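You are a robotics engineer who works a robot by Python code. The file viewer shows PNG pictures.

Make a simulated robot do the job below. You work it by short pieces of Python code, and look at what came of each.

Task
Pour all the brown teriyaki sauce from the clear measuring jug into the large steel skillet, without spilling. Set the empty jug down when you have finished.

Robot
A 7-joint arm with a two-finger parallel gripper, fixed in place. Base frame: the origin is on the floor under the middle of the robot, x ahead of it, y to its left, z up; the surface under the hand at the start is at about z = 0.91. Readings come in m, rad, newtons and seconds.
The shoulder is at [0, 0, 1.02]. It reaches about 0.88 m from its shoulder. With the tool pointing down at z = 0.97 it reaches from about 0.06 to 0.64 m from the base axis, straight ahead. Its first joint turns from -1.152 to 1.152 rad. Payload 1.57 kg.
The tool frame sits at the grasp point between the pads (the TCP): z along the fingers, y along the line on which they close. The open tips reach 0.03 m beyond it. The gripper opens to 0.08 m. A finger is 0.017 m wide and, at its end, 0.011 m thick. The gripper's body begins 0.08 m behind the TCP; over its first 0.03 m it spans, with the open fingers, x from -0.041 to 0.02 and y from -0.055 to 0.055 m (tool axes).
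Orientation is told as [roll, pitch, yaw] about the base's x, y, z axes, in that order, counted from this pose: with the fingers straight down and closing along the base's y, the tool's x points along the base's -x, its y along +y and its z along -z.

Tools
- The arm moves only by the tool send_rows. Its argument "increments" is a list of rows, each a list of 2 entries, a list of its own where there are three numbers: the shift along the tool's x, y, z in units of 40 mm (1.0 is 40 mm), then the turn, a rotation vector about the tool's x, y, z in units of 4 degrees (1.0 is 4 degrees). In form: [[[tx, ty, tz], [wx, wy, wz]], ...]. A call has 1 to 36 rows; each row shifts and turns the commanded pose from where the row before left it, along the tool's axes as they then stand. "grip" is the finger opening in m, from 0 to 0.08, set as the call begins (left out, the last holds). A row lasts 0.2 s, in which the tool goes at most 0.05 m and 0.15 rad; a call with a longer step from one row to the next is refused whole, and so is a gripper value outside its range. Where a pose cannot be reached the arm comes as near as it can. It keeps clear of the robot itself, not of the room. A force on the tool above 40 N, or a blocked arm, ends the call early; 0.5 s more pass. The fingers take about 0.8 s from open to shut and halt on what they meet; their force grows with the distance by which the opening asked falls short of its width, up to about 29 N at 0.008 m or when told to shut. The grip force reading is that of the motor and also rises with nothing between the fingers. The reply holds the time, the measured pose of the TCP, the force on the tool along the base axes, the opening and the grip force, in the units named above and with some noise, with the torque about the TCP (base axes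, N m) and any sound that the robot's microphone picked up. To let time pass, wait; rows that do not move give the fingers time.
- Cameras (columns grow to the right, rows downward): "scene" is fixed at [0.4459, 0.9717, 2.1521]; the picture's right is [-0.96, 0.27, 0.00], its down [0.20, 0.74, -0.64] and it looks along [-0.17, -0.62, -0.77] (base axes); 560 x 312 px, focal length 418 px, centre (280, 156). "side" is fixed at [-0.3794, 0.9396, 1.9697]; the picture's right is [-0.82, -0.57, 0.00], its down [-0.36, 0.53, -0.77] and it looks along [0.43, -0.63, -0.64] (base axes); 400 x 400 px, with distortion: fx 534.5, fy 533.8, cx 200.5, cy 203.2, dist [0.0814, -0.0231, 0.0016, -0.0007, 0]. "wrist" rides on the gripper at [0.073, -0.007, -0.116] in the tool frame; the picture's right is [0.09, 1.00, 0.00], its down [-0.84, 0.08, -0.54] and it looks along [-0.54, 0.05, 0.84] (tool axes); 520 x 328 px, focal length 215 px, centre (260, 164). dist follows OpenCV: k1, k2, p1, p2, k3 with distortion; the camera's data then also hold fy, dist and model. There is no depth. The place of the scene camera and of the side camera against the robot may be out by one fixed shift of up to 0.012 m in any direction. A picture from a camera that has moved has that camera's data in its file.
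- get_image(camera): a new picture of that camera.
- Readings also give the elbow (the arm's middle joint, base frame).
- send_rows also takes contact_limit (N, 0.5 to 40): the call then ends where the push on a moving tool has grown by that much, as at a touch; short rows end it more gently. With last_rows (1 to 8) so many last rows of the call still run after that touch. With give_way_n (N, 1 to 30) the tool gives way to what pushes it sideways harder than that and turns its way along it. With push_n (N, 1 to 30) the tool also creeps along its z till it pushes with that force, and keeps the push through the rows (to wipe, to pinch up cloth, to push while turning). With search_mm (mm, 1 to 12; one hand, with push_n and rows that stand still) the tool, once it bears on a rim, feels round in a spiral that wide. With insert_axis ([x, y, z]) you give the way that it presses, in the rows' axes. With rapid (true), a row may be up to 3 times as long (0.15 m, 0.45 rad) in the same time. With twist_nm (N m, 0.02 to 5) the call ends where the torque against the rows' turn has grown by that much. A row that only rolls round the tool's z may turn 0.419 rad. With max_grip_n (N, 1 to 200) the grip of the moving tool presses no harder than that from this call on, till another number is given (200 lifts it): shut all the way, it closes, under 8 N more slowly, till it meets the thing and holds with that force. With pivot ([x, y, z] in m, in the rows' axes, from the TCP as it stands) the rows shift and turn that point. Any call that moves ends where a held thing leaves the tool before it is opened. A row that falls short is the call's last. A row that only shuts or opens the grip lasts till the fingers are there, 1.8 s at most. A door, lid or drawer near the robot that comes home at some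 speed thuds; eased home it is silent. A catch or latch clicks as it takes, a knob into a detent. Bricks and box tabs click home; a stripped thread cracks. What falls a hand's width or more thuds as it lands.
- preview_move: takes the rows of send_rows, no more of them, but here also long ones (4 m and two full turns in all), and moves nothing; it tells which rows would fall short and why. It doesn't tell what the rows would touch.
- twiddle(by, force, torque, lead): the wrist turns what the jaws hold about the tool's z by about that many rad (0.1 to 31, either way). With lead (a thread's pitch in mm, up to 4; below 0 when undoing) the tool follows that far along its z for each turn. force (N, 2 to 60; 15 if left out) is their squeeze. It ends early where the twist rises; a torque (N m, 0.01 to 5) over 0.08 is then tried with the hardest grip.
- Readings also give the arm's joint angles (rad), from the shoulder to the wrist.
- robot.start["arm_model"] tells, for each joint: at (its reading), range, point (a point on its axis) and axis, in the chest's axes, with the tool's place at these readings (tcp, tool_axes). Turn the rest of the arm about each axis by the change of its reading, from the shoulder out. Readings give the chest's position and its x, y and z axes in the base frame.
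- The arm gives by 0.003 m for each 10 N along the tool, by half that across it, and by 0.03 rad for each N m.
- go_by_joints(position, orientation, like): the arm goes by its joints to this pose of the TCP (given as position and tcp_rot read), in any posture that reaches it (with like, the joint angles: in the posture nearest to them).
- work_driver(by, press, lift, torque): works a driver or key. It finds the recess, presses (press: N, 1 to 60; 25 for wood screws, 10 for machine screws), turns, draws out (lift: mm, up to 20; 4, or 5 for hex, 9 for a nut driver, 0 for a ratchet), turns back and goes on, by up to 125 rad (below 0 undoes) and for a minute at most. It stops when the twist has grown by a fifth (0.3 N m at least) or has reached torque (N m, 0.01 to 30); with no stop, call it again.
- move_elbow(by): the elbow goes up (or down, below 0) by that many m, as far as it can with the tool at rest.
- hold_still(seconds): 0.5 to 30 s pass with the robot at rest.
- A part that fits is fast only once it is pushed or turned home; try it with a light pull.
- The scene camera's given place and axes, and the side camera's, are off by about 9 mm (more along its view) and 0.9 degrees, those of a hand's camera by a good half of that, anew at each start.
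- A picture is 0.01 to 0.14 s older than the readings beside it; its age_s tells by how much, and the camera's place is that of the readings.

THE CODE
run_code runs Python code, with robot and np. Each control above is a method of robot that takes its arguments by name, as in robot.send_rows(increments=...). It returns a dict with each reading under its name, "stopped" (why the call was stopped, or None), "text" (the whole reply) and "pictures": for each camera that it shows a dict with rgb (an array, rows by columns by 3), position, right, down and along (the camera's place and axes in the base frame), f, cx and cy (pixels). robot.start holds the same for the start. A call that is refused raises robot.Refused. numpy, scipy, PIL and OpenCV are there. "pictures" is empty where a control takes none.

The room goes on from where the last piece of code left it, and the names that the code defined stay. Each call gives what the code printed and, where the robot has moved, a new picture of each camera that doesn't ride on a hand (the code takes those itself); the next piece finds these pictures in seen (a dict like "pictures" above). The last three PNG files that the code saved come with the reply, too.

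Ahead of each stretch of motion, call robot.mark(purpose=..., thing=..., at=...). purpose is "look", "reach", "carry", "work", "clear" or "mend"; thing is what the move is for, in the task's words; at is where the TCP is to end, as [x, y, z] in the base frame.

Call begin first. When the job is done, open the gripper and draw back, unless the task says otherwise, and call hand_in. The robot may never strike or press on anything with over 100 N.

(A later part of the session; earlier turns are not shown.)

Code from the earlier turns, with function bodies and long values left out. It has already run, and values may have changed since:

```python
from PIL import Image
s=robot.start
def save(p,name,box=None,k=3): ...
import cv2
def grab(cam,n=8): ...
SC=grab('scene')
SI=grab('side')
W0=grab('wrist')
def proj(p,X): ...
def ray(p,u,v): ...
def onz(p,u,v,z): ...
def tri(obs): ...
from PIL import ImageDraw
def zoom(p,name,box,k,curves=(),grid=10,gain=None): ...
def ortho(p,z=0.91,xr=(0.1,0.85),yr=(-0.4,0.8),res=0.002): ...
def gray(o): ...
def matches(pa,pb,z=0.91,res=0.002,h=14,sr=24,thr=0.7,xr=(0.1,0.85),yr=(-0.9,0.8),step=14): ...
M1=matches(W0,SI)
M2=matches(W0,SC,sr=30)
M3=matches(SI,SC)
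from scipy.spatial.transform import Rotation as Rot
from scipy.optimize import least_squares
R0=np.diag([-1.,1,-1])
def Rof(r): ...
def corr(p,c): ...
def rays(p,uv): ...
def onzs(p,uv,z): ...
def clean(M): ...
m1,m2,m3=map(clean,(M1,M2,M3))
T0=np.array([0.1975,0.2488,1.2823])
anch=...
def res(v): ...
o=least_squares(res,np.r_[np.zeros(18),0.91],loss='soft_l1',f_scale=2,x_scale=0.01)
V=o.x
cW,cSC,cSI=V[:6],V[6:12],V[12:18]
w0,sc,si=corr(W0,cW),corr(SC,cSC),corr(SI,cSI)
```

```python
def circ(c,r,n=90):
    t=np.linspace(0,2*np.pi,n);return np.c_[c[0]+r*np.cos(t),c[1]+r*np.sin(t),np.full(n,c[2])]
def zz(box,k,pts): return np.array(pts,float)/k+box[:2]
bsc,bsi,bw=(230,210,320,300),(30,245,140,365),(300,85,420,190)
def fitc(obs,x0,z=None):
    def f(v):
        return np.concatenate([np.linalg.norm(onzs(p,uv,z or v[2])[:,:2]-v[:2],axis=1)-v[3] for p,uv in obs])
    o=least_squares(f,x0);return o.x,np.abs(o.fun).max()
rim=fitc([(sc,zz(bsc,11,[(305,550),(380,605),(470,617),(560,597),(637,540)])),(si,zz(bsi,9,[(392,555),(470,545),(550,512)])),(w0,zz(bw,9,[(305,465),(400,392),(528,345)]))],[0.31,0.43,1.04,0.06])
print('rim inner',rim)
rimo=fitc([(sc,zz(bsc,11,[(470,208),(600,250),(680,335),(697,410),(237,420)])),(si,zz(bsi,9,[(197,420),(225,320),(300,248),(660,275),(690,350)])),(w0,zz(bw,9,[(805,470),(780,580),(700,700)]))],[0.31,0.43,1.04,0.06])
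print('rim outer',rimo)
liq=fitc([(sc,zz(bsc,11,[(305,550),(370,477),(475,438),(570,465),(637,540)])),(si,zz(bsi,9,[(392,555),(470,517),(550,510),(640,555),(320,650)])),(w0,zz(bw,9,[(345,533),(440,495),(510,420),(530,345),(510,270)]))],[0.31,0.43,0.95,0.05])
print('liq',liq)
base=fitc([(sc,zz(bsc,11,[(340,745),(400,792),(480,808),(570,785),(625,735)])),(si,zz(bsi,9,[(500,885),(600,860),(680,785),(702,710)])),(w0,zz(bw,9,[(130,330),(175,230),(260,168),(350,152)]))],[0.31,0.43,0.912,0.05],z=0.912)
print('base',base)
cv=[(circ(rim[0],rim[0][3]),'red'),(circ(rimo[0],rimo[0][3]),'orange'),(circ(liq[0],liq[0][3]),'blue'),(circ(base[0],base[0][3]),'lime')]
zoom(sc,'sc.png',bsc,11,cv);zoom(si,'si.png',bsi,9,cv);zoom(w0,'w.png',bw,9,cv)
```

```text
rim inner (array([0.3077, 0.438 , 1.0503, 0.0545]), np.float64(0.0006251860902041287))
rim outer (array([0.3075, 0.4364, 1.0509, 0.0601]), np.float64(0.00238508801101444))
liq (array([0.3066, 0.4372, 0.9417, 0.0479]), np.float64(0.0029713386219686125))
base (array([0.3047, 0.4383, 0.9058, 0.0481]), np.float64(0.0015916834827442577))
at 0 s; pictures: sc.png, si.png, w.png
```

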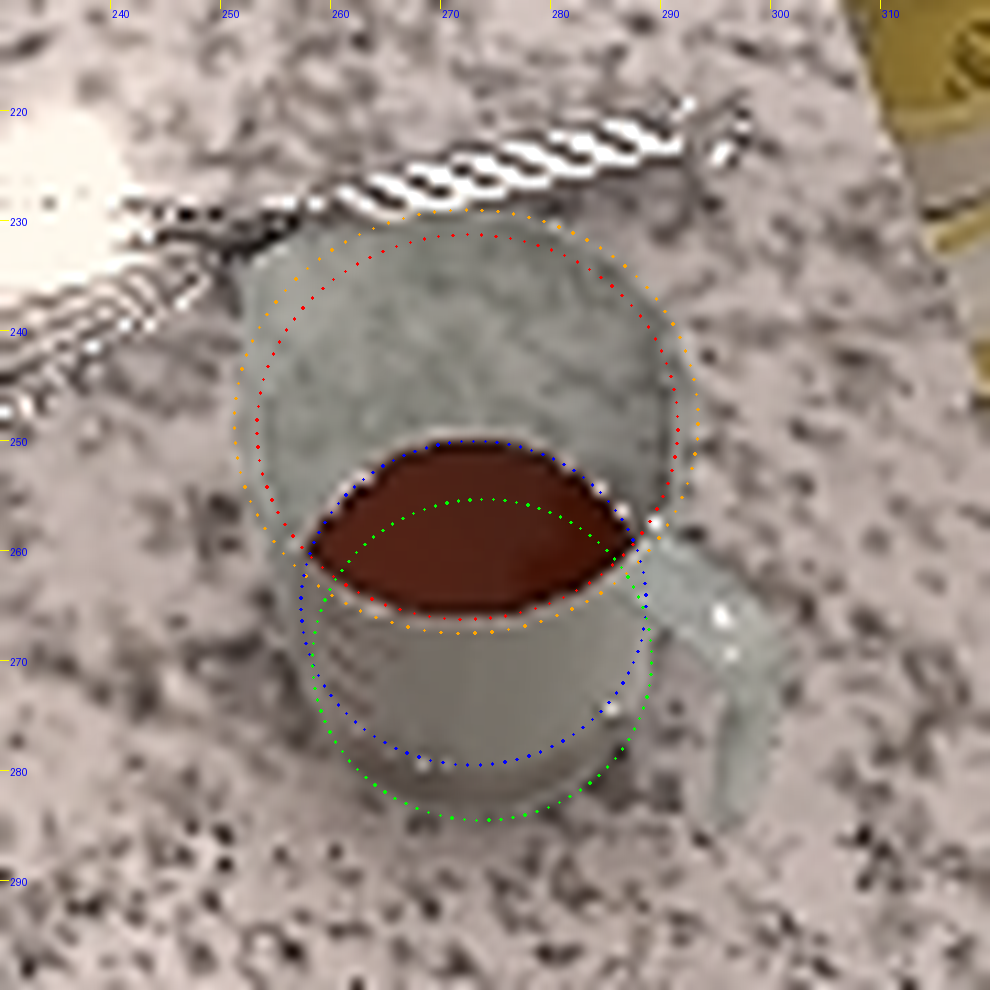

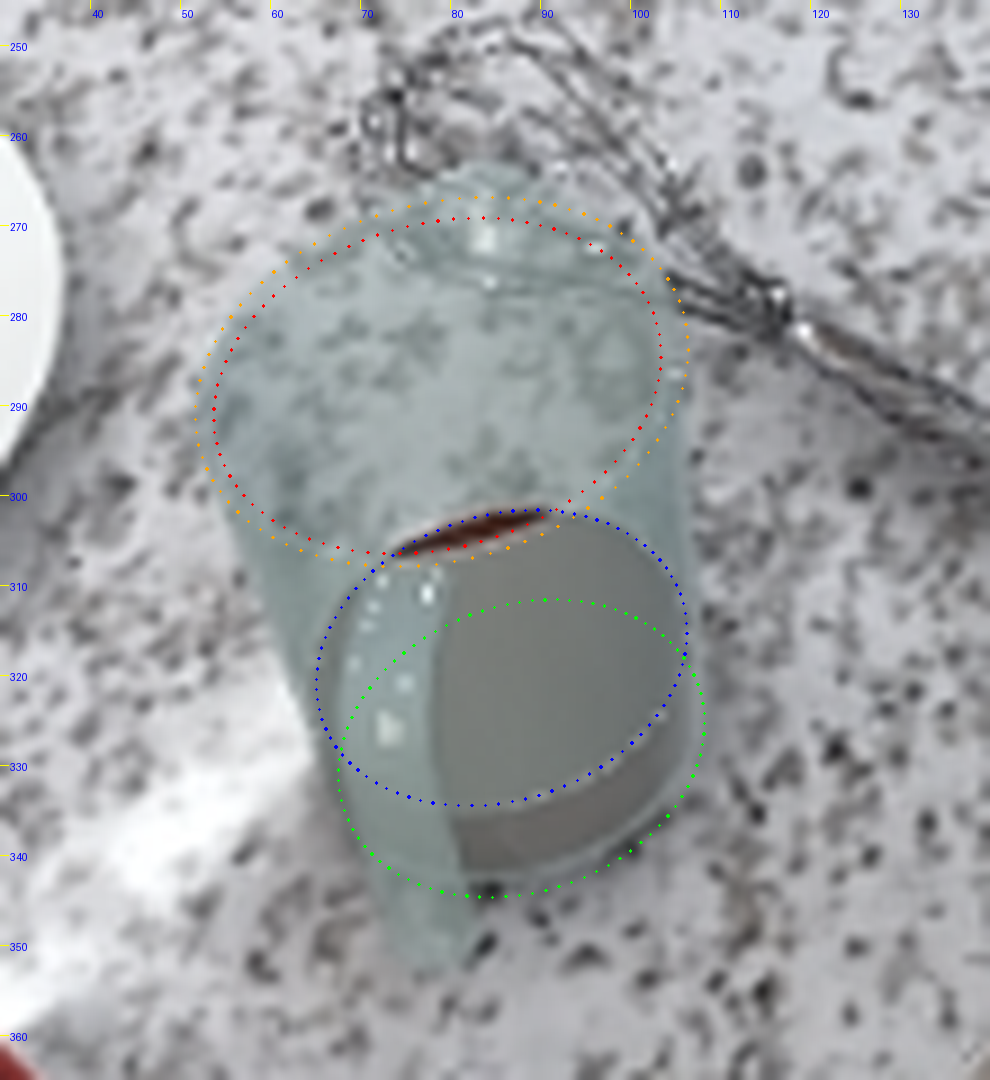

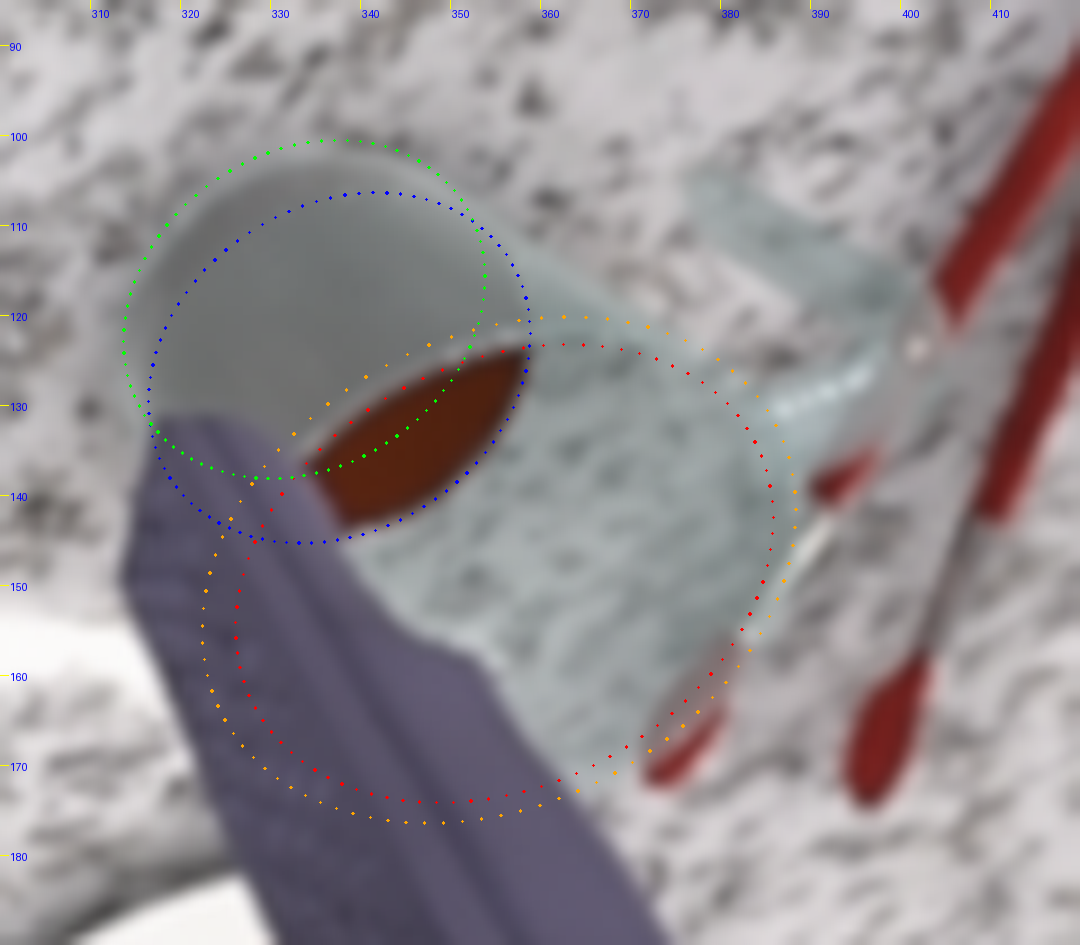

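```python
psc,psi,pw=(175,85,285,175),(150,135,280,230),(0,20,170,200)
zoom(sc,'sc.png',psc,9);zoom(si,'si.png',psi,8);zoom(w0,'w.png',pw,6)
```

```text
at 0 s; pictures: sc.png, si.png, w.png
```

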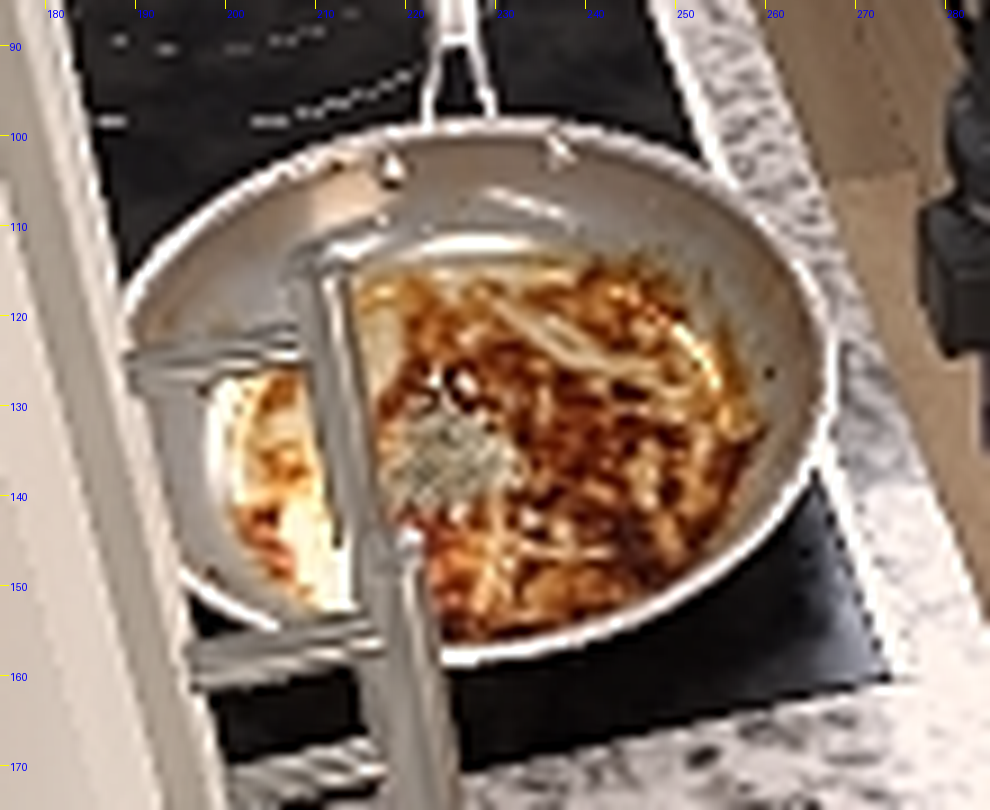

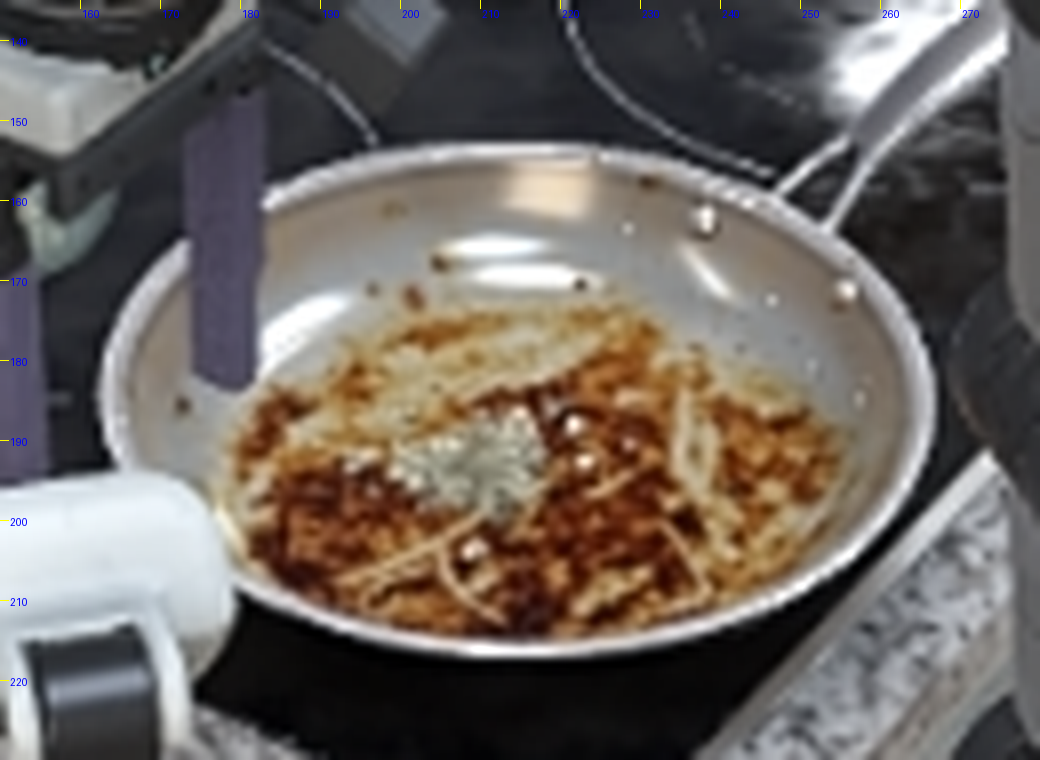

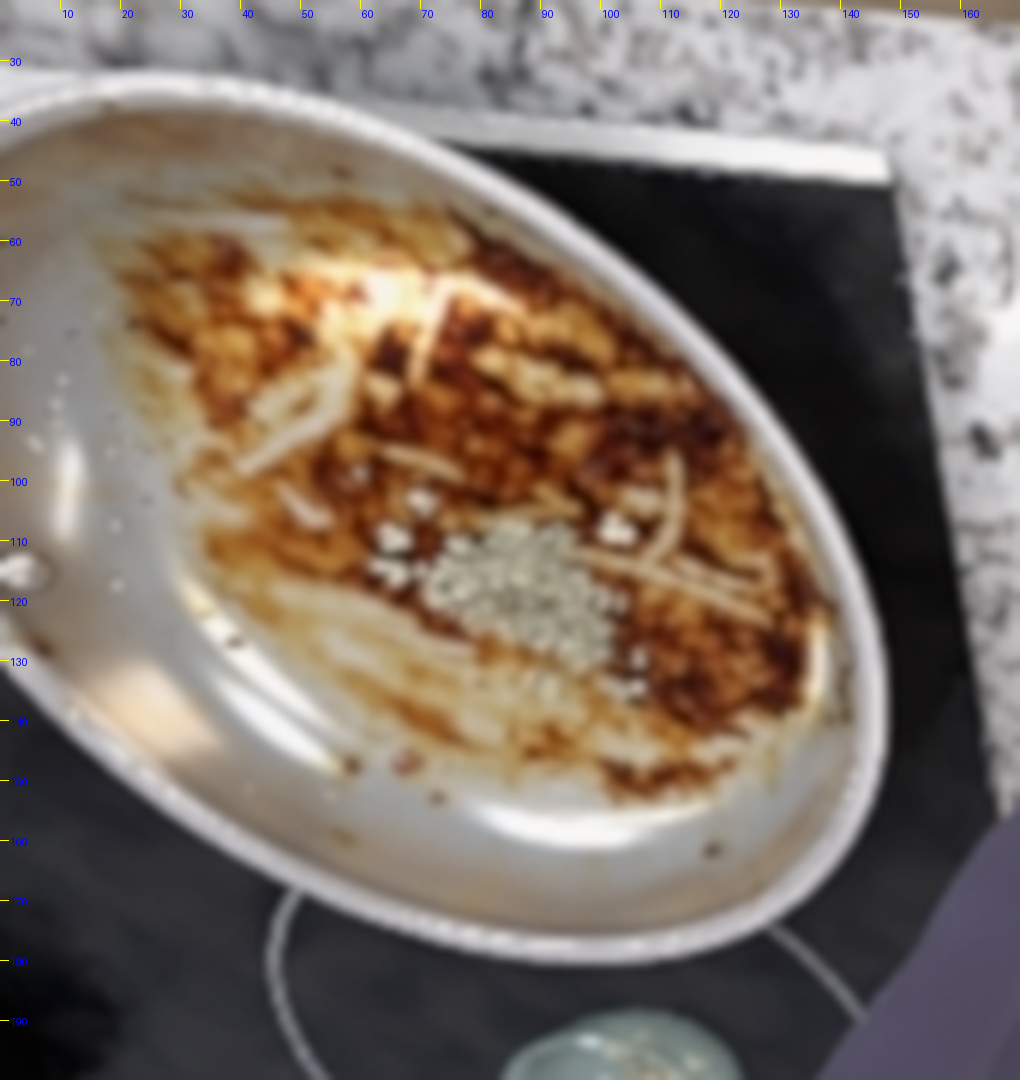

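```python
pan=fitc([(sc,zz(psc,9,[(130,295),(270,165),(500,117),(700,165),(838,370),(740,560),(460,665),(200,595)])),(si,zz(psi,8,[(99,400),(150,270),(370,152),(540,142),(850,240),(937,400),(850,565),(520,660),(260,605)])),(w0,zz(pw,6,[(180,72),(440,142),(700,340),(888,700),(780,920),(600,965),(300,893),(10,680)]))],[0.33,-0.15,0.97,0.15])
print('pan',pan)
JC=np.array([0.307,0.4377,0.91])
print('spout dir',np.degrees(np.arctan2(0.3753-JC[1],0.3521-JC[0])),'handle',np.degrees(np.arctan2(0.5133-JC[1],0.2553-JC[0])),np.degrees(np.arctan2(0.4813-JC[1],0.275-JC[0])))
def planeimg(p,O,e1,e2,r1,r2,res=0.00025):
    a=np.arange(r1[0],r1[1],res);b=np.arange(r2[1],r2[0],-res);A,B=np.meshgrid(a,b)
    q=proj(p,O+A.reshape(-1,1)*e1+B.reshape(-1,1)*e2)-0.5
    o=cv2.remap(p['rgb'].astype(np.float32),q[:,0].reshape(A.shape).astype(np.float32),q[:,1].reshape(A.shape).astype(np.float32),cv2.INTER_CUBIC)
    im=Image.fromarray(np.clip(o,0,255).astype(np.uint8));d=ImageDraw.Draw(im)
    for x in np.arange(np.ceil(r1[0]*100),r1[1]*100):
        for y in np.arange(np.ceil(r2[0]*100),r2[1]*100):
            u=(x/100-r1[0])/res;v=(r2[1]-y/100)/res;d.ellipse([u-1,v-1,u+1,v+1],fill='red')
            if x%2==0 and y%2==0:d.text((u+2,v),'%d,%d'%(x,y),fill='blue')
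    return im
ha=np.radians(125.3);eh=np.array([np.cos(ha),np.sin(ha),0]);ez=np.array([0,0,1.])
ims=[planeimg(p,JC,eh,ez,(0.02,0.14),(0,0.17)) for p in(sc,w0)]
Image.fromarray(np.hstack([np.array(i) for i in ims])).save('h.png')
# cabinet corner
for x in(0.44,0.46,0.48):
    d=ray(si,106,49);print(si['position']+d*(x-si['position'][0])/d[0])
    d=ray(sc,228,312);
print(tri([(sc,390,148),(si,157,208)]))
```

```text
pan (array([ 0.3315, -0.1455,  0.967 ,  0.1604]), np.float64(0.004096587510164645))
spout dir -54.14223738424391 handle 124.3667578662591 126.27661935831699
[0.44   0.136  1.4698]
[0.46   0.1164 1.4575]
[0.48   0.0968 1.4451]
(array([0.0403, 0.4609, 1.4331]), [array([-0. , -0.2]), array([-0.2,  0.2])])
at 0 s; pictures: h.png
```

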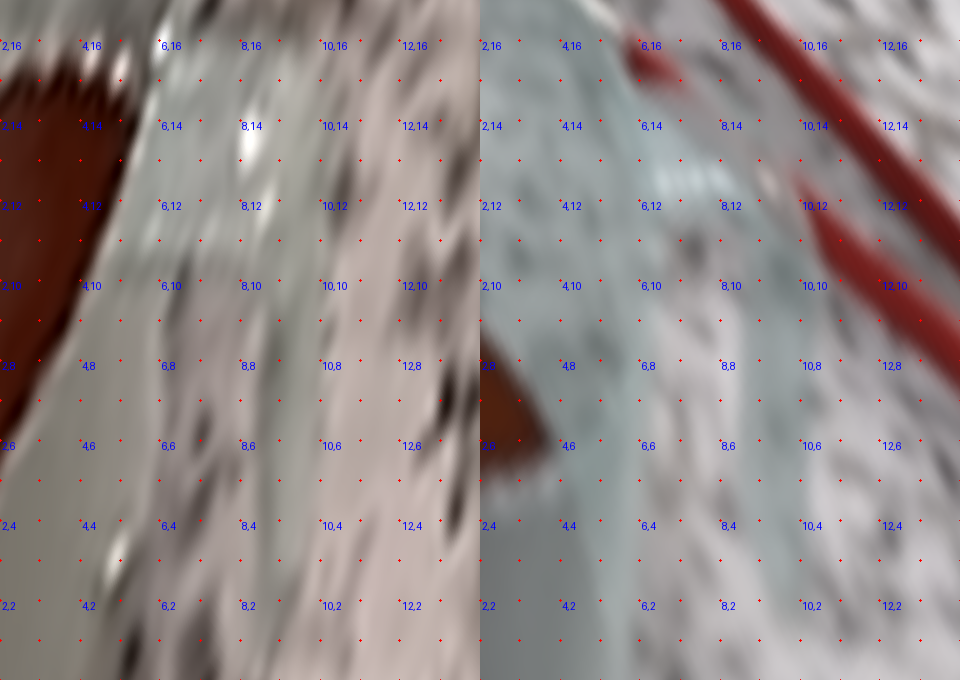

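```python
am=s['arm_model'];Q0=np.array(am['at']);QR=np.array(am['range']);AP=np.array(am['point']);AX=np.array(am['axis']);AX/=np.linalg.norm(AX,axis=1)[:,None]
CH=np.array([0,0,1.02])
def fk(q,pts=False):
    R=np.eye(3);t=np.zeros(3);P=[]
    for i in range(7):
        P.append(R@AP[i]+t+CH)
        Ri=Rot.from_rotvec(AX[i]*(q[i]-Q0[i])).as_matrix();t=t+R@(AP[i]-Ri@AP[i]);R=R@Ri
    p=R@np.array(am['tcp'])+t+CH;Rt=R@np.array(am['tool_axes']).T
    return (p,Rt,np.array(P)) if pts else (p,Rt)
def ik(p,R,q0):
    def f(q):
        a,B=fk(q);return np.r_[(a-p)*100,Rot.from_matrix(B@R.T).as_rotvec()*30,(q-q0)*0.1,0.03*((q-QR.mean(1))/(QR[:,1]-QR[:,0])*2)**3]
    o=least_squares(f,np.clip(q0,QR[:,0]+1e-4,QR[:,1]-1e-4),bounds=(QR[:,0],QR[:,1]));return o.x,np.linalg.norm(o.fun[:3])/100,np.linalg.norm(o.fun[3:6])/30
def Rz(a):return Rot.from_euler('z',a,degrees=True).as_matrix()
def Ry(a):return Rot.from_euler('y',a,degrees=True).as_matrix()
PC=np.array([0.3315,-0.1455,0])
LIP=np.array([-0.170,0,-0.05]) # tool frame, camera on the outer side
def pourpose(phi,th,L):
    R=Rz(phi)@Ry(th)@R0;return L-R@LIP,R
G=JC+eh*0.094+[0,0,0.088];RG=Rz(-54.7)@R0
qg,e1,e2=ik(G,RG,Q0);print(G,qg,e1,e2)
for phi in(-120,-135,-150,-165,-180):
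    q=qg
    print('phi',phi)
    L=PC+[0.0,0.02,1.03]
    p1,R1=pourpose(phi,0,L+[0,0,0.12])
    for t in np.linspace(0,1,6): q,e1,e2=ik(G+[0,0,0.1]+(p1-G-[0,0,0.1])*t,Rz(-54.7+(phi+54.7)*t)@R0,q)
    for th in(0,20,40,60,75,90,100,110,120,130):
        p,R=pourpose(phi,th,L+[0,0,0.12*max(0,1-th/70)]);q,e1,e2=ik(p,R,q);P=fk(q,True)[2]
        print(th,np.round(q,2),round(e1,4),round(e2,3),np.round(P[3],2),np.round(P[5],2))
```

```text
[0.2527 0.5144 0.998 ] [-1.1141  0.762   0.0724  0.9635 -0.      1.3436  2.0688] 4.07122387293814e-06 1.6564029939966806e-05
phi -120
0 [-0.05  0.2   0.16  1.46 -0.    1.32  2.15] 0.0 0.0 [0.13 0.01 1.36] [0.42 0.02 1.32]
20 [0.1  0.09 0.18 1.53 0.34 1.21 1.89] 0.0 0.0 [ 0.09 -0.01  1.37] [ 0.38 -0.04  1.33]
40 [0.31 0.   0.24 1.62 0.74 1.21 1.54] 0.0 0.0 [ 0.07 -0.02  1.38] [ 0.34 -0.11  1.32]
60 [ 0.54 -0.03  0.32  1.71  1.08  1.38  1.19] 0.0 0.0 [ 0.06 -0.04  1.37] [ 0.3  -0.18  1.28]
75 [ 0.7  -0.    0.38  1.75  1.25  1.58  0.99] 0.0 0.0 [ 0.07 -0.06  1.37] [ 0.27 -0.23  1.24]
90 [0.84 0.06 0.42 1.75 1.37 1.82 0.89] 0.0 0.0 [ 0.08 -0.09  1.36] [ 0.25 -0.27  1.2 ]
100 [0.91 0.12 0.45 1.75 1.44 1.97 0.83] 0.0 0.0 [ 0.09 -0.11  1.34] [ 0.23 -0.3   1.17]
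110 [ 0.94  0.47 -0.15  2.15  1.48  2.01  0.72] 0.0171 0.091 [ 0.1  -0.14  1.35] [ 0.22 -0.3   1.14]
120 [ 0.96  0.49 -0.15  2.19  1.56  2.01  0.73] 0.0386 0.232 [ 0.1  -0.14  1.35] [ 0.21 -0.3   1.13]
130 [ 0.94 -0.4   1.66  0.85  2.05  2.01  1.35] 0.0606 0.203 [ 0.07 -0.09  1.22] [ 0.22 -0.31  1.1 ]
phi -135
0 [ 0.01  0.31  0.13  1.33 -0.    1.37  2.34] 0.0 0.0 [ 0.16 -0.    1.35] [ 0.45 -0.01  1.32]
20 [0.13 0.16 0.17 1.45 0.3  1.16 2.13] 0.0 0.0 [ 0.12 -0.02  1.37] [ 0.4  -0.05  1.33]
40 [0.31 0.01 0.25 1.59 0.72 1.05 1.75] 0.0 0.0 [ 0.07 -0.02  1.38] [ 0.35 -0.11  1.32]
60 [ 0.54 -0.11  0.38  1.73  1.16  1.16  1.3 ] 0.0 0.0 [ 0.05 -0.03  1.37] [ 0.29 -0.17  1.28]
75 [ 0.71 -0.13  0.47  1.8   1.39  1.37  1.04] 0.0 0.0 [ 0.05 -0.04  1.37] [ 0.25 -0.21  1.24]
90 [ 0.86 -0.11  0.53  1.83  1.52  1.63  0.89] 0.0 0.0 [ 0.05 -0.06  1.36] [ 0.21 -0.25  1.2 ]
100 [ 0.95 -0.07  0.58  1.85  1.58  1.81  0.8 ] 0.0 0.0 [ 0.06 -0.08  1.35] [ 0.19 -0.27  1.17]
110 [ 1.01 -0.02  0.64  1.85  1.63  1.98  0.73] 0.0 0.0 [ 0.07 -0.11  1.34] [ 0.18 -0.28  1.13]
120 [ 1.03 -0.59  1.66  1.09  1.91  2.01  1.13] 0.0103 0.035 [ 0.04 -0.06  1.24] [ 0.17 -0.28  1.1 ]
130 [ 1.02 -0.59  1.66  1.16  2.05  2.01  1.14] 0.0365 0.128 [ 0.04 -0.06  1.24] [ 0.17 -0.27  1.08]
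phi -150
0 [ 0.08  0.41  0.11  1.21 -0.    1.42  2.53] 0.0 0.0 [ 0.19 -0.02  1.34] [ 0.48 -0.04  1.32]
20 [0.18 0.22 0.16 1.38 0.25 1.12 2.36] 0.0 0.0 [ 0.13 -0.02  1.36] [ 0.42 -0.07  1.33]
40 [0.32 0.01 0.27 1.57 0.66 0.9  1.98] 0.0 0.0 [ 0.08 -0.03  1.37] [ 0.35 -0.12  1.32]
60 [ 0.52 -0.19  0.46  1.72  1.21  0.92  1.42] 0.0 0.0 [ 0.04 -0.02  1.37] [ 0.28 -0.16  1.28]
75 [ 0.69 -0.29  0.6   1.81  1.52  1.13  1.08] 0.0 0.0 [ 0.02 -0.02  1.36] [ 0.23 -0.19  1.24]
90 [ 0.86 -0.33  0.69  1.87  1.69  1.42  0.89] 0.0 0.0 [ 0.02 -0.03  1.36] [ 0.18 -0.21  1.2 ]
100 [ 0.95 -0.32  0.76  1.9   1.76  1.62  0.79] 0.0 0.0 [ 0.03 -0.04  1.35] [ 0.16 -0.22  1.17]
110 [ 1.03 -0.29  0.84  1.9   1.81  1.83  0.71] 0.0 0.0 [ 0.04 -0.06  1.34] [ 0.14 -0.23  1.13]
120 [ 1.08 -0.35  1.09  1.78  1.87  2.01  0.7 ] 0.0 0.0 [ 0.04 -0.07  1.31] [ 0.13 -0.24  1.09]
130 [ 1.08 -0.74  1.66  1.42  2.09  2.01  0.95] 0.014 0.049 [ 0.02 -0.03  1.25] [ 0.13 -0.24  1.06]
phi -165
0 [ 0.16  0.49  0.08  1.11 -0.    1.46  2.72] 0.0 0.0 [ 0.21 -0.03  1.32] [ 0.5  -0.08  1.32]
20 [0.23 0.27 0.15 1.32 0.18 1.1  2.59] 0.0 0.0 [ 0.15 -0.03  1.36] [ 0.43 -0.1   1.33]
40 [0.33 0.02 0.27 1.56 0.55 0.76 2.25] 0.0 0.0 [ 0.08 -0.03  1.37] [ 0.35 -0.12  1.32]
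60 [ 0.48 -0.31  0.61  1.66  1.21  0.68  1.59] 0.0 0.0 [ 0.02 -0.01  1.36] [ 0.27 -0.14  1.28]
75 [ 0.63 -0.51  0.84  1.73  1.64  0.85  1.16] 0.0 0.0 [-0.    0.    1.35] [ 0.21 -0.16  1.24]
90 [ 0.8  -0.64  0.97  1.81  1.87  1.15  0.93] 0.0 0.0 [-0.02  0.02  1.33] [ 0.17 -0.17  1.2 ]
100 [ 0.9  -0.68  1.06  1.85  1.97  1.37  0.83] 0.0 0.0 [-0.01  0.02  1.32] [ 0.14 -0.18  1.17]
110 [ 0.99 -0.69  1.16  1.88  2.04  1.6   0.74] 0.0 0.0 [-0.    0.01  1.31] [ 0.12 -0.18  1.13]
120 [ 1.05 -0.67  1.26  1.88  2.09  1.83  0.67] 0.0 0.0 [ 0.01 -0.01  1.3 ] [ 0.11 -0.19  1.09]
130 [ 1.08 -0.76  1.51  1.77  2.17  2.01  0.68] 0.0 0.0 [ 0.01 -0.02  1.27] [ 0.1  -0.19  1.05]
phi -180
0 [ 0.25  0.55  0.06  1.04 -0.    1.5   2.9 ] 0.0 0.0 [ 0.22 -0.05  1.31] [ 0.5  -0.13  1.32]
20 [0.28 0.3  0.14 1.28 0.11 1.08 2.82] 0.0 0.0 [ 0.15 -0.04  1.35] [ 0.43 -0.13  1.33]
40 [0.34 0.03 0.26 1.55 0.36 0.66 2.58] 0.0 0.0 [ 0.08 -0.03  1.37] [ 0.35 -0.13  1.32]
60 [ 0.44 -0.45  0.82  1.54  1.05  0.44  1.91] 0.0 0.0 [ 0.01 -0.01  1.35] [ 0.27 -0.13  1.28]
75 [ 0.54 -0.87  1.28  1.46  1.57  0.52  1.42] 0.0 0.0 [-0.04  0.02  1.3 ] [ 0.21 -0.13  1.24]
90 [ 0.66 -1.15  1.48  1.55  1.94  0.72  1.09] 0.0 0.0 [-0.06  0.05  1.26] [ 0.16 -0.13  1.2 ]
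100 [ 0.75 -1.25  1.52  1.67  2.14  0.92  0.92] 0.0 0.0 [-0.07  0.07  1.25] [ 0.13 -0.13  1.17]
110 [ 0.84 -1.28  1.55  1.8   2.28  1.17  0.79] 0.0 0.0 [-0.07  0.07  1.24] [ 0.11 -0.13  1.13]
120 [ 0.91 -1.26  1.58  1.89  2.38  1.44  0.69] 0.0 0.0 [-0.06  0.07  1.24] [ 0.1  -0.13  1.09]
130 [ 0.94 -1.2   1.65  1.93  2.46  1.73  0.6 ] 0.0 0.0 [-0.04  0.05  1.24] [ 0.09 -0.13  1.05]
at 0 s; pictures: none, as the robot has not moved
```

```python
def rows_of(p,R,poses):
    out=[]
    for p2,R2 in poses:
        out.append([(R.T@(p2-p)/0.04).tolist(),(Rot.from_matrix(R.T@R2).as_rotvec()/np.radians(4)).tolist()]);p,R=p2,R2
    return out
cur=(np.array([0.1975,0.2488,1.2823]),R0.copy())
L=PC+[0.015,0.015,1.025]
poses=[(G+[0,0,0.11],RG),(G,RG),(G+[0,0,0.11],RG),(np.array([0.42,0.25,1.12]),Rz(-105)@R0)]+[pourpose(-155,th,L+[0,0,0.13*max(0,1-th/70)]) for th in(0,20,40,60,70,80,90,100,110,115,120,125)]
r=robot.preview_move(increments=rows_of(*cur,poses));print(r['text'])
```

```text
every row is in reach
at 0 s; pictures: scene, side
```

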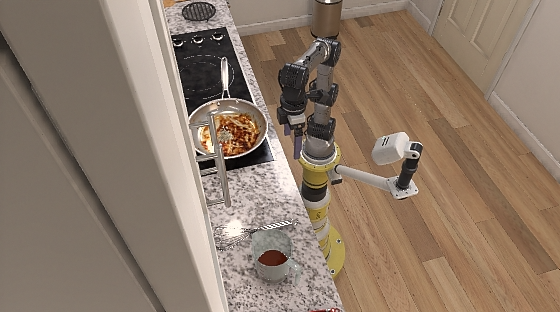

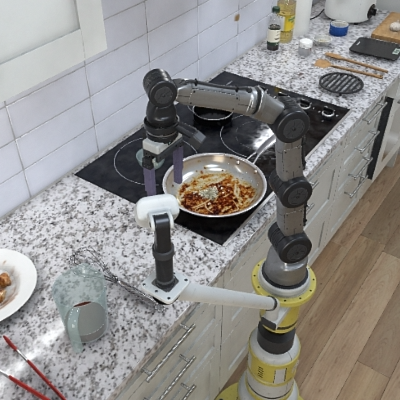

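```python
def ss(t):return t*t*(3-2*t)
def bez(P,t):
    P=[np.array(p,float) for p in P]
    while len(P)>1:P=[a+(b-a)*t for a,b in zip(P,P[1:])]
    return P[0]
def slerp(A,B,t):return A@Rot.from_rotvec(Rot.from_matrix(A.T@B).as_rotvec()*t).as_matrix()
def go(poses,check=True,**kw):
    global cur,last
    rows=rows_of(*cur,poses)
    if check:
        t=robot.preview_move(increments=rows)['text']
        if 'every row is in reach' not in t: print('PREVIEW',t);return None
    last=robot.send_rows(increments=rows,**kw);print(last['text'])
    cur=poses[-1] if not last['stopped'] else (np.array(last['position']),Rof(last))
    print('err',np.array(last['position'])-poses[-1][0],Rot.from_matrix(Rof(last)@poses[-1][1].T).as_rotvec())
    return last
H=G+[0,0,0.10]
robot.mark(purpose='reach',thing='clear measuring jug',at=G.tolist())
p0,Ra=cur
n=13
r=go([(bez([p0,H+[0,-0.03,0.1],H],ss(t)),slerp(Ra,RG,ss(t))) for t in np.arange(1,n+1)/n],grip=0.06)
W1=grab('wrist');w1=corr(W1,cW);sc1=corr(grab('scene'),cSC);si1=corr(grab('side'),cSI)
en=np.cross(ez,eh)
def hmodel():
    pr=[(0.06,0.129),(0.07,0.129),(0.08,0.127),(0.09,0.12),(0.095,0.11),(0.096,0.1),(0.095,0.08),(0.094,0.06),(0.093,0.04),(0.092,0.025)]
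    return np.array([JC+eh*a+ez*b+en*c for a,b in pr for c in(-0.011,0,0.011)])
cv2=cv+[(hmodel(),'magenta')]
zoom(w1,'w.png',(0,0,520,328),3,cv2,grid=20)
zoom(sc1,'sc.png',(235,180,355,305),8,cv2);zoom(si1,'si.png',(0,190,140,365),6,cv2)
```

```text
clock: 3.1
position: [0.2547, 0.5136, 1.099]
tcp_rot: [-0.004, 0.005, -0.958]
wrist_force: [0.4, -0.4, -0.1]
torque: [0.02, 0.01, -0.01]
gripper_width: 0.06
finger_force: 0.1
joint angles: [-1.11, 0.838, -0.045, 0.646, 0.007, 1.703, 2.068]
elbow: [0.1301, 0.2581, 1.2519]
joints allow a turn about the tool's z of: [0.0, 0.0]
chest position: [0.0001, 0.0004, 1.0193]
chest axes: [[1.0, 0.0, 0.0], [0.0, 1.0, 0.0], [0.0, 0.0, 1.0]]
err [ 0.002  -0.0008  0.001 ] [ 0.0018  0.0062 -0.0033]
at 3 s; pictures: scene, side, w.png, sc.png, si.png
```

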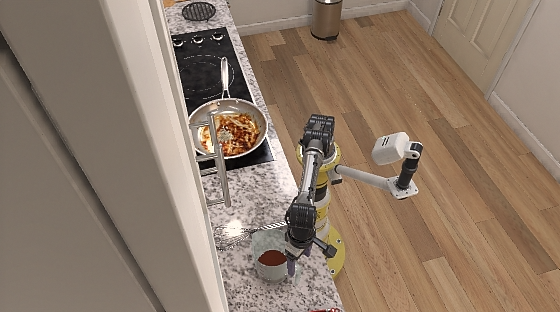

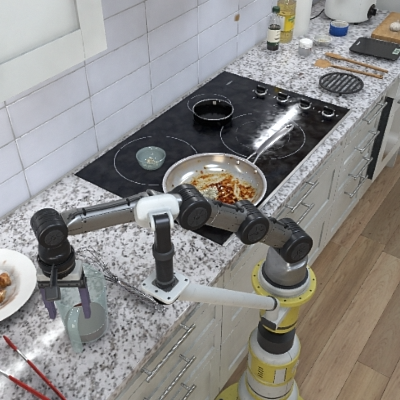

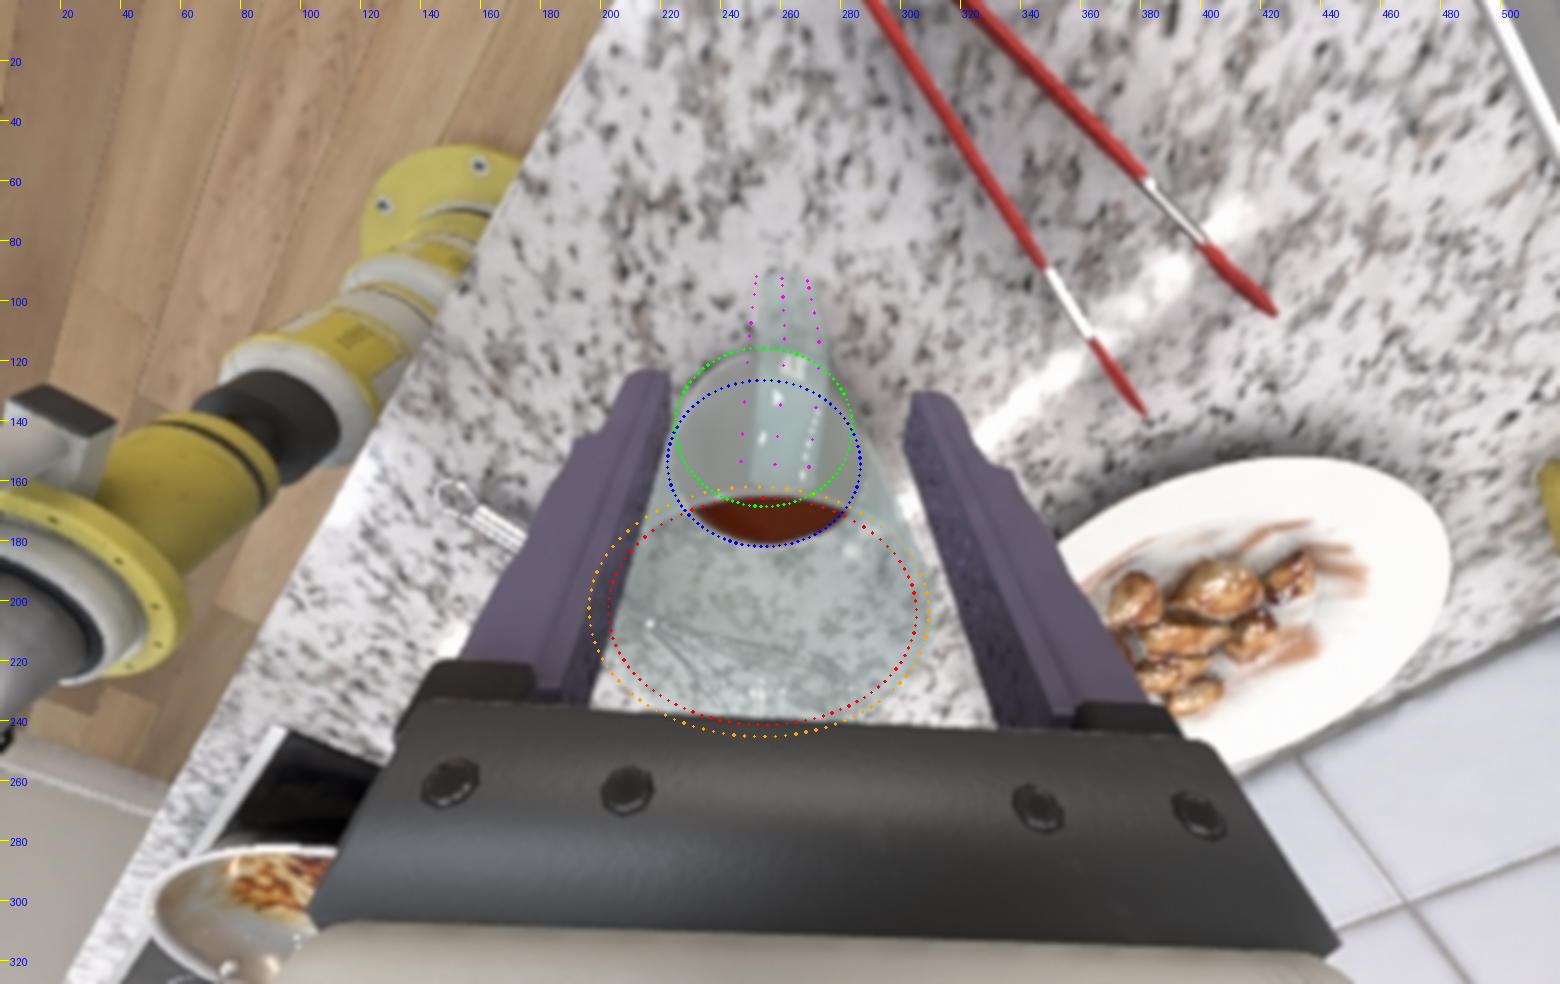

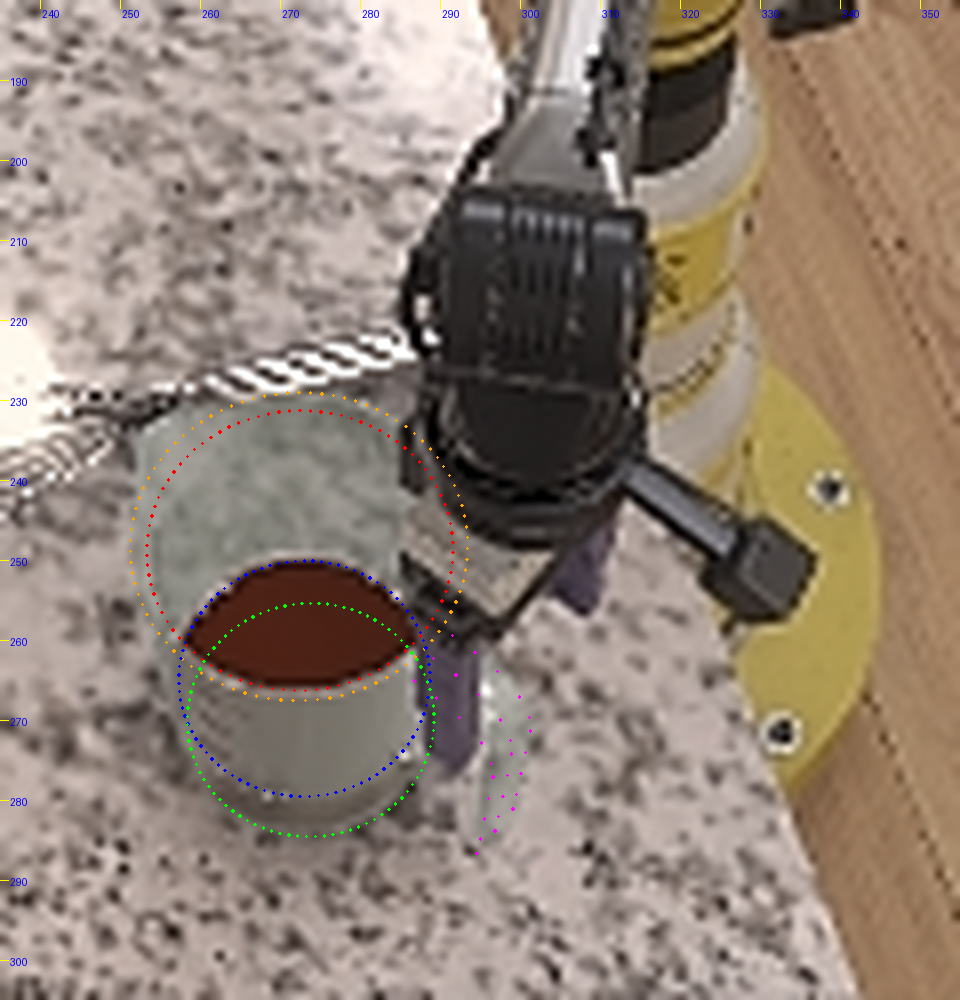

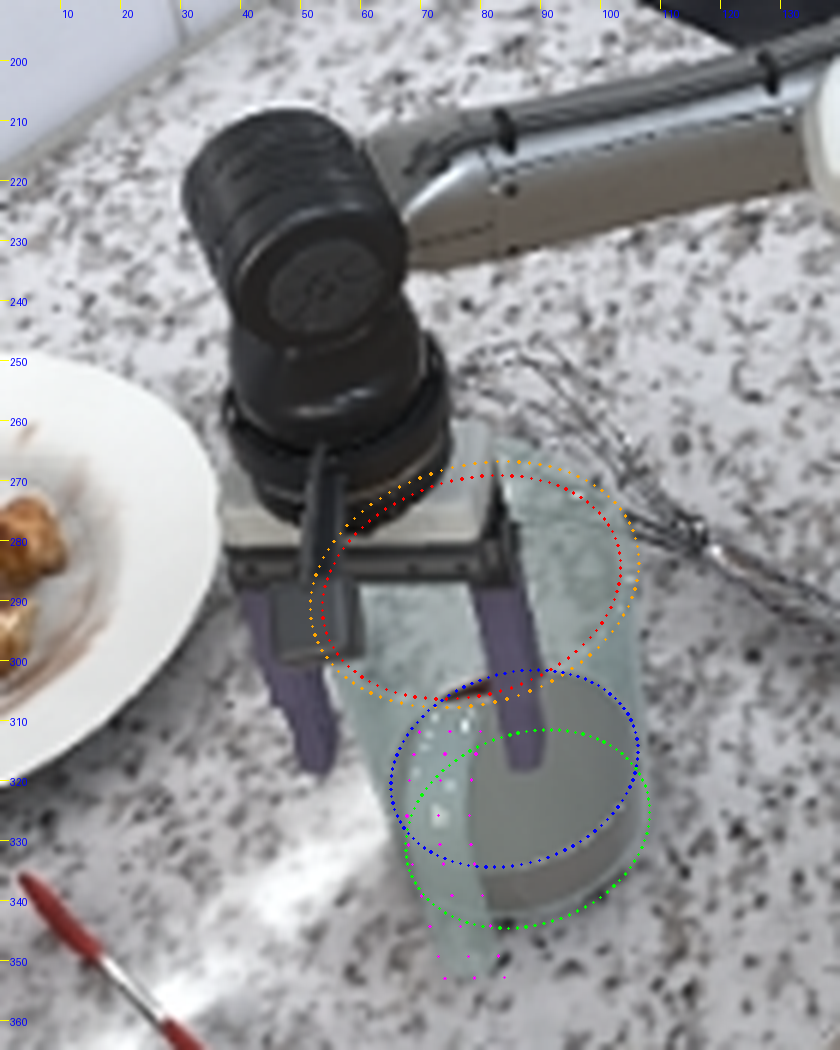

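```python
Ma=matches(w1,si,sr=8);Mb=matches(w1,w0,sr=8);Mc=matches(w1,sc,sr=8)
ma,mb,mc=map(clean,(Ma,Mb,Mc));print(len(ma),len(mb),len(mc),np.median(ma[:,6:8],0))
T1=np.array(last['position']);R1=Rof(last)
anch2=anch+[(3,T1+R1@[0,-0.03,0.03],(223.3,132.5)),(3,T1+R1@[0,0.03,0.03],(302.3,139.3)),(2,T1+R1@[0.0085,-0.035,0.03],(87.5,318.7)),(2,T1+R1@[0.0085,0.035,0.03],(52.8,319))]
def res2(v):
    c=[corr(p,v[6*i:6*i+6]) for i,p in enumerate((W0,SC,SI))]+[corr(corr(W1,v[:6]),v[19:25])];z=v[18];r=[]
    for M,a,b in((m1,0,2),(m2,0,1),(m3,2,1),(ma,3,2),(mb,3,0),(mc,3,1)):
        r.append(((onzs(c[a],M[:,:2],z)-onzs(c[b],M[:,2:4],z))[:,:2]/0.0008).ravel())
    for i,X,uv in anch2:r.append((proj(c[i],X)[0]-uv)/(1.0 if i in(0,3) else 0.7))
    r.append(v[:18]/np.r_[[0.003]*3,[0.005]*3,[0.008]*3,[0.01]*3,[0.008]*3,[0.01]*3]);r.append([(z-0.91)/0.006]);r.append(v[19:]/np.r_[[0.0005]*3,[0.001]*3])
    return np.concatenate(r)
o=least_squares(res2,np.r_[V,np.zeros(6)],loss='soft_l1',f_scale=2,x_scale=0.01);V2=o.x
print(V2[:18].reshape(3,6),V2[18:],np.std(o.fun),o.fun[-43:-25])
cW,cSC,cSI=V2[:6],V2[6:12],V2[12:18];ZC=V2[18]
w0,sc,si=corr(W0,cW),corr(SC,cSC),corr(SI,cSI);w1=corr(W1,cW)
bw1=(195,75,325,245)
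zoom(w1,'w.png',bw1,7,[(np.array([T1+R1@[0,0,z] for z in np.arange(0,0.17,0.01)]),'red')])
```

```text
Traceback (most recent call last):
  File "code12", line 2, in <module>
    Ma=matches(w1,si,sr=8);Mb=matches(w1,w0,sr=8);Mc=matches(w1,sc,sr=8)
  File "code4", line 5, in matches
    A,xs,ys=ortho(pa,z,xr,yr,res);B,_,_=ortho(pb,z,xr,yr,res)
            ~~~~~^^^^^^^^^^^^^^^^
  File "code3", line 6, in ortho
    return cv2.remap(p['rgb'].astype(np.float32),q[:,0].reshape(X.shape).astype(np.float32),q[:,1].reshape(X.shape).astype(np.float32),cv2.INTER_CUBIC),xs,ys
           ^^^^^^^^^
AttributeError: 'list' object has no attribute 'remap'
at 3 s; pictures: none, as the robot has not moved
```

```python
import cv2
Ma=matches(w1,si,sr=8);Mb=matches(w1,w0,sr=8);Mc=matches(w1,sc,sr=8)
ma,mb,mc=map(clean,(Ma,Mb,Mc));print(len(ma),len(mb),len(mc),np.median(ma[:,6:8],0))
T1=np.array(last['position']);R1=Rof(last)
anch2=anch+[(3,T1+R1@[0,-0.03,0.03],(223.3,132.5)),(3,T1+R1@[0,0.03,0.03],(302.3,139.3)),(2,T1+R1@[0.0085,-0.035,0.03],(87.5,318.7)),(2,T1+R1@[0.0085,0.035,0.03],(52.8,319))]
def res2(v):
    c=[corr(p,v[6*i:6*i+6]) for i,p in enumerate((W0,SC,SI))]+[corr(corr(W1,v[:6]),v[19:25])];z=v[18];r=[]
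    for M,a,b in((m1,0,2),(m2,0,1),(m3,2,1),(ma,3,2),(mb,3,0),(mc,3,1)):
        r.append(((onzs(c[a],M[:,:2],z)-onzs(c[b],M[:,2:4],z))[:,:2]/0.0008).ravel())
    for i,X,uv in anch2:r.append((proj(c[i],X)[0]-uv)/(1.0 if i in(0,3) else 0.7))
    r.append(v[:18]/np.r_[[0.003]*3,[0.005]*3,[0.008]*3,[0.01]*3,[0.008]*3,[0.01]*3]);r.append([(z-0.91)/0.006]);r.append(v[19:]/np.r_[[0.0005]*3,[0.001]*3])
    return np.concatenate(r)
o=least_squares(res2,np.r_[V,np.zeros(6)],loss='soft_l1',f_scale=2,x_scale=0.01);V2=o.x
print(V2[:18].reshape(3,6),V2[18:],np.std(o.fun),o.fun[-43:-25])
cW,cSC,cSI=V2[:6],V2[6:12],V2[12:18];ZC=V2[18]
w0,sc,si=corr(W0,cW),corr(SC,cSC),corr(SI,cSI);w1=corr(W1,cW)
bw1=(195,75,325,245)
zoom(w1,'w.png',bw1,7,[(np.array([T1+R1@[0,0,z] for z in np.arange(0,0.17,0.01)]),'red')])
```

```text
42 39 33 [-0.0024 -0.0024]
[[-0.0025  0.0036 -0.0021 -0.0026  0.0003  0.0088]
 [-0.0008  0.0113  0.0069 -0.0096  0.011   0.0071]
 [-0.0056 -0.0058 -0.0046 -0.0033 -0.0042 -0.0038]] [ 0.908   0.0001  0.0004 -0.0003  0.0001 -0.0006 -0.0015] 0.6148533351607475 [ 1.0892 -0.0139  1.2997 -0.8634  0.445  -0.105   0.5077  0.1562 -0.8208 -1.0631  0.8702  1.0725 -0.1458  0.2276 -1.0298 -0.3336  0.0119 -0.0123]
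at 3 s; pictures: w.png
```

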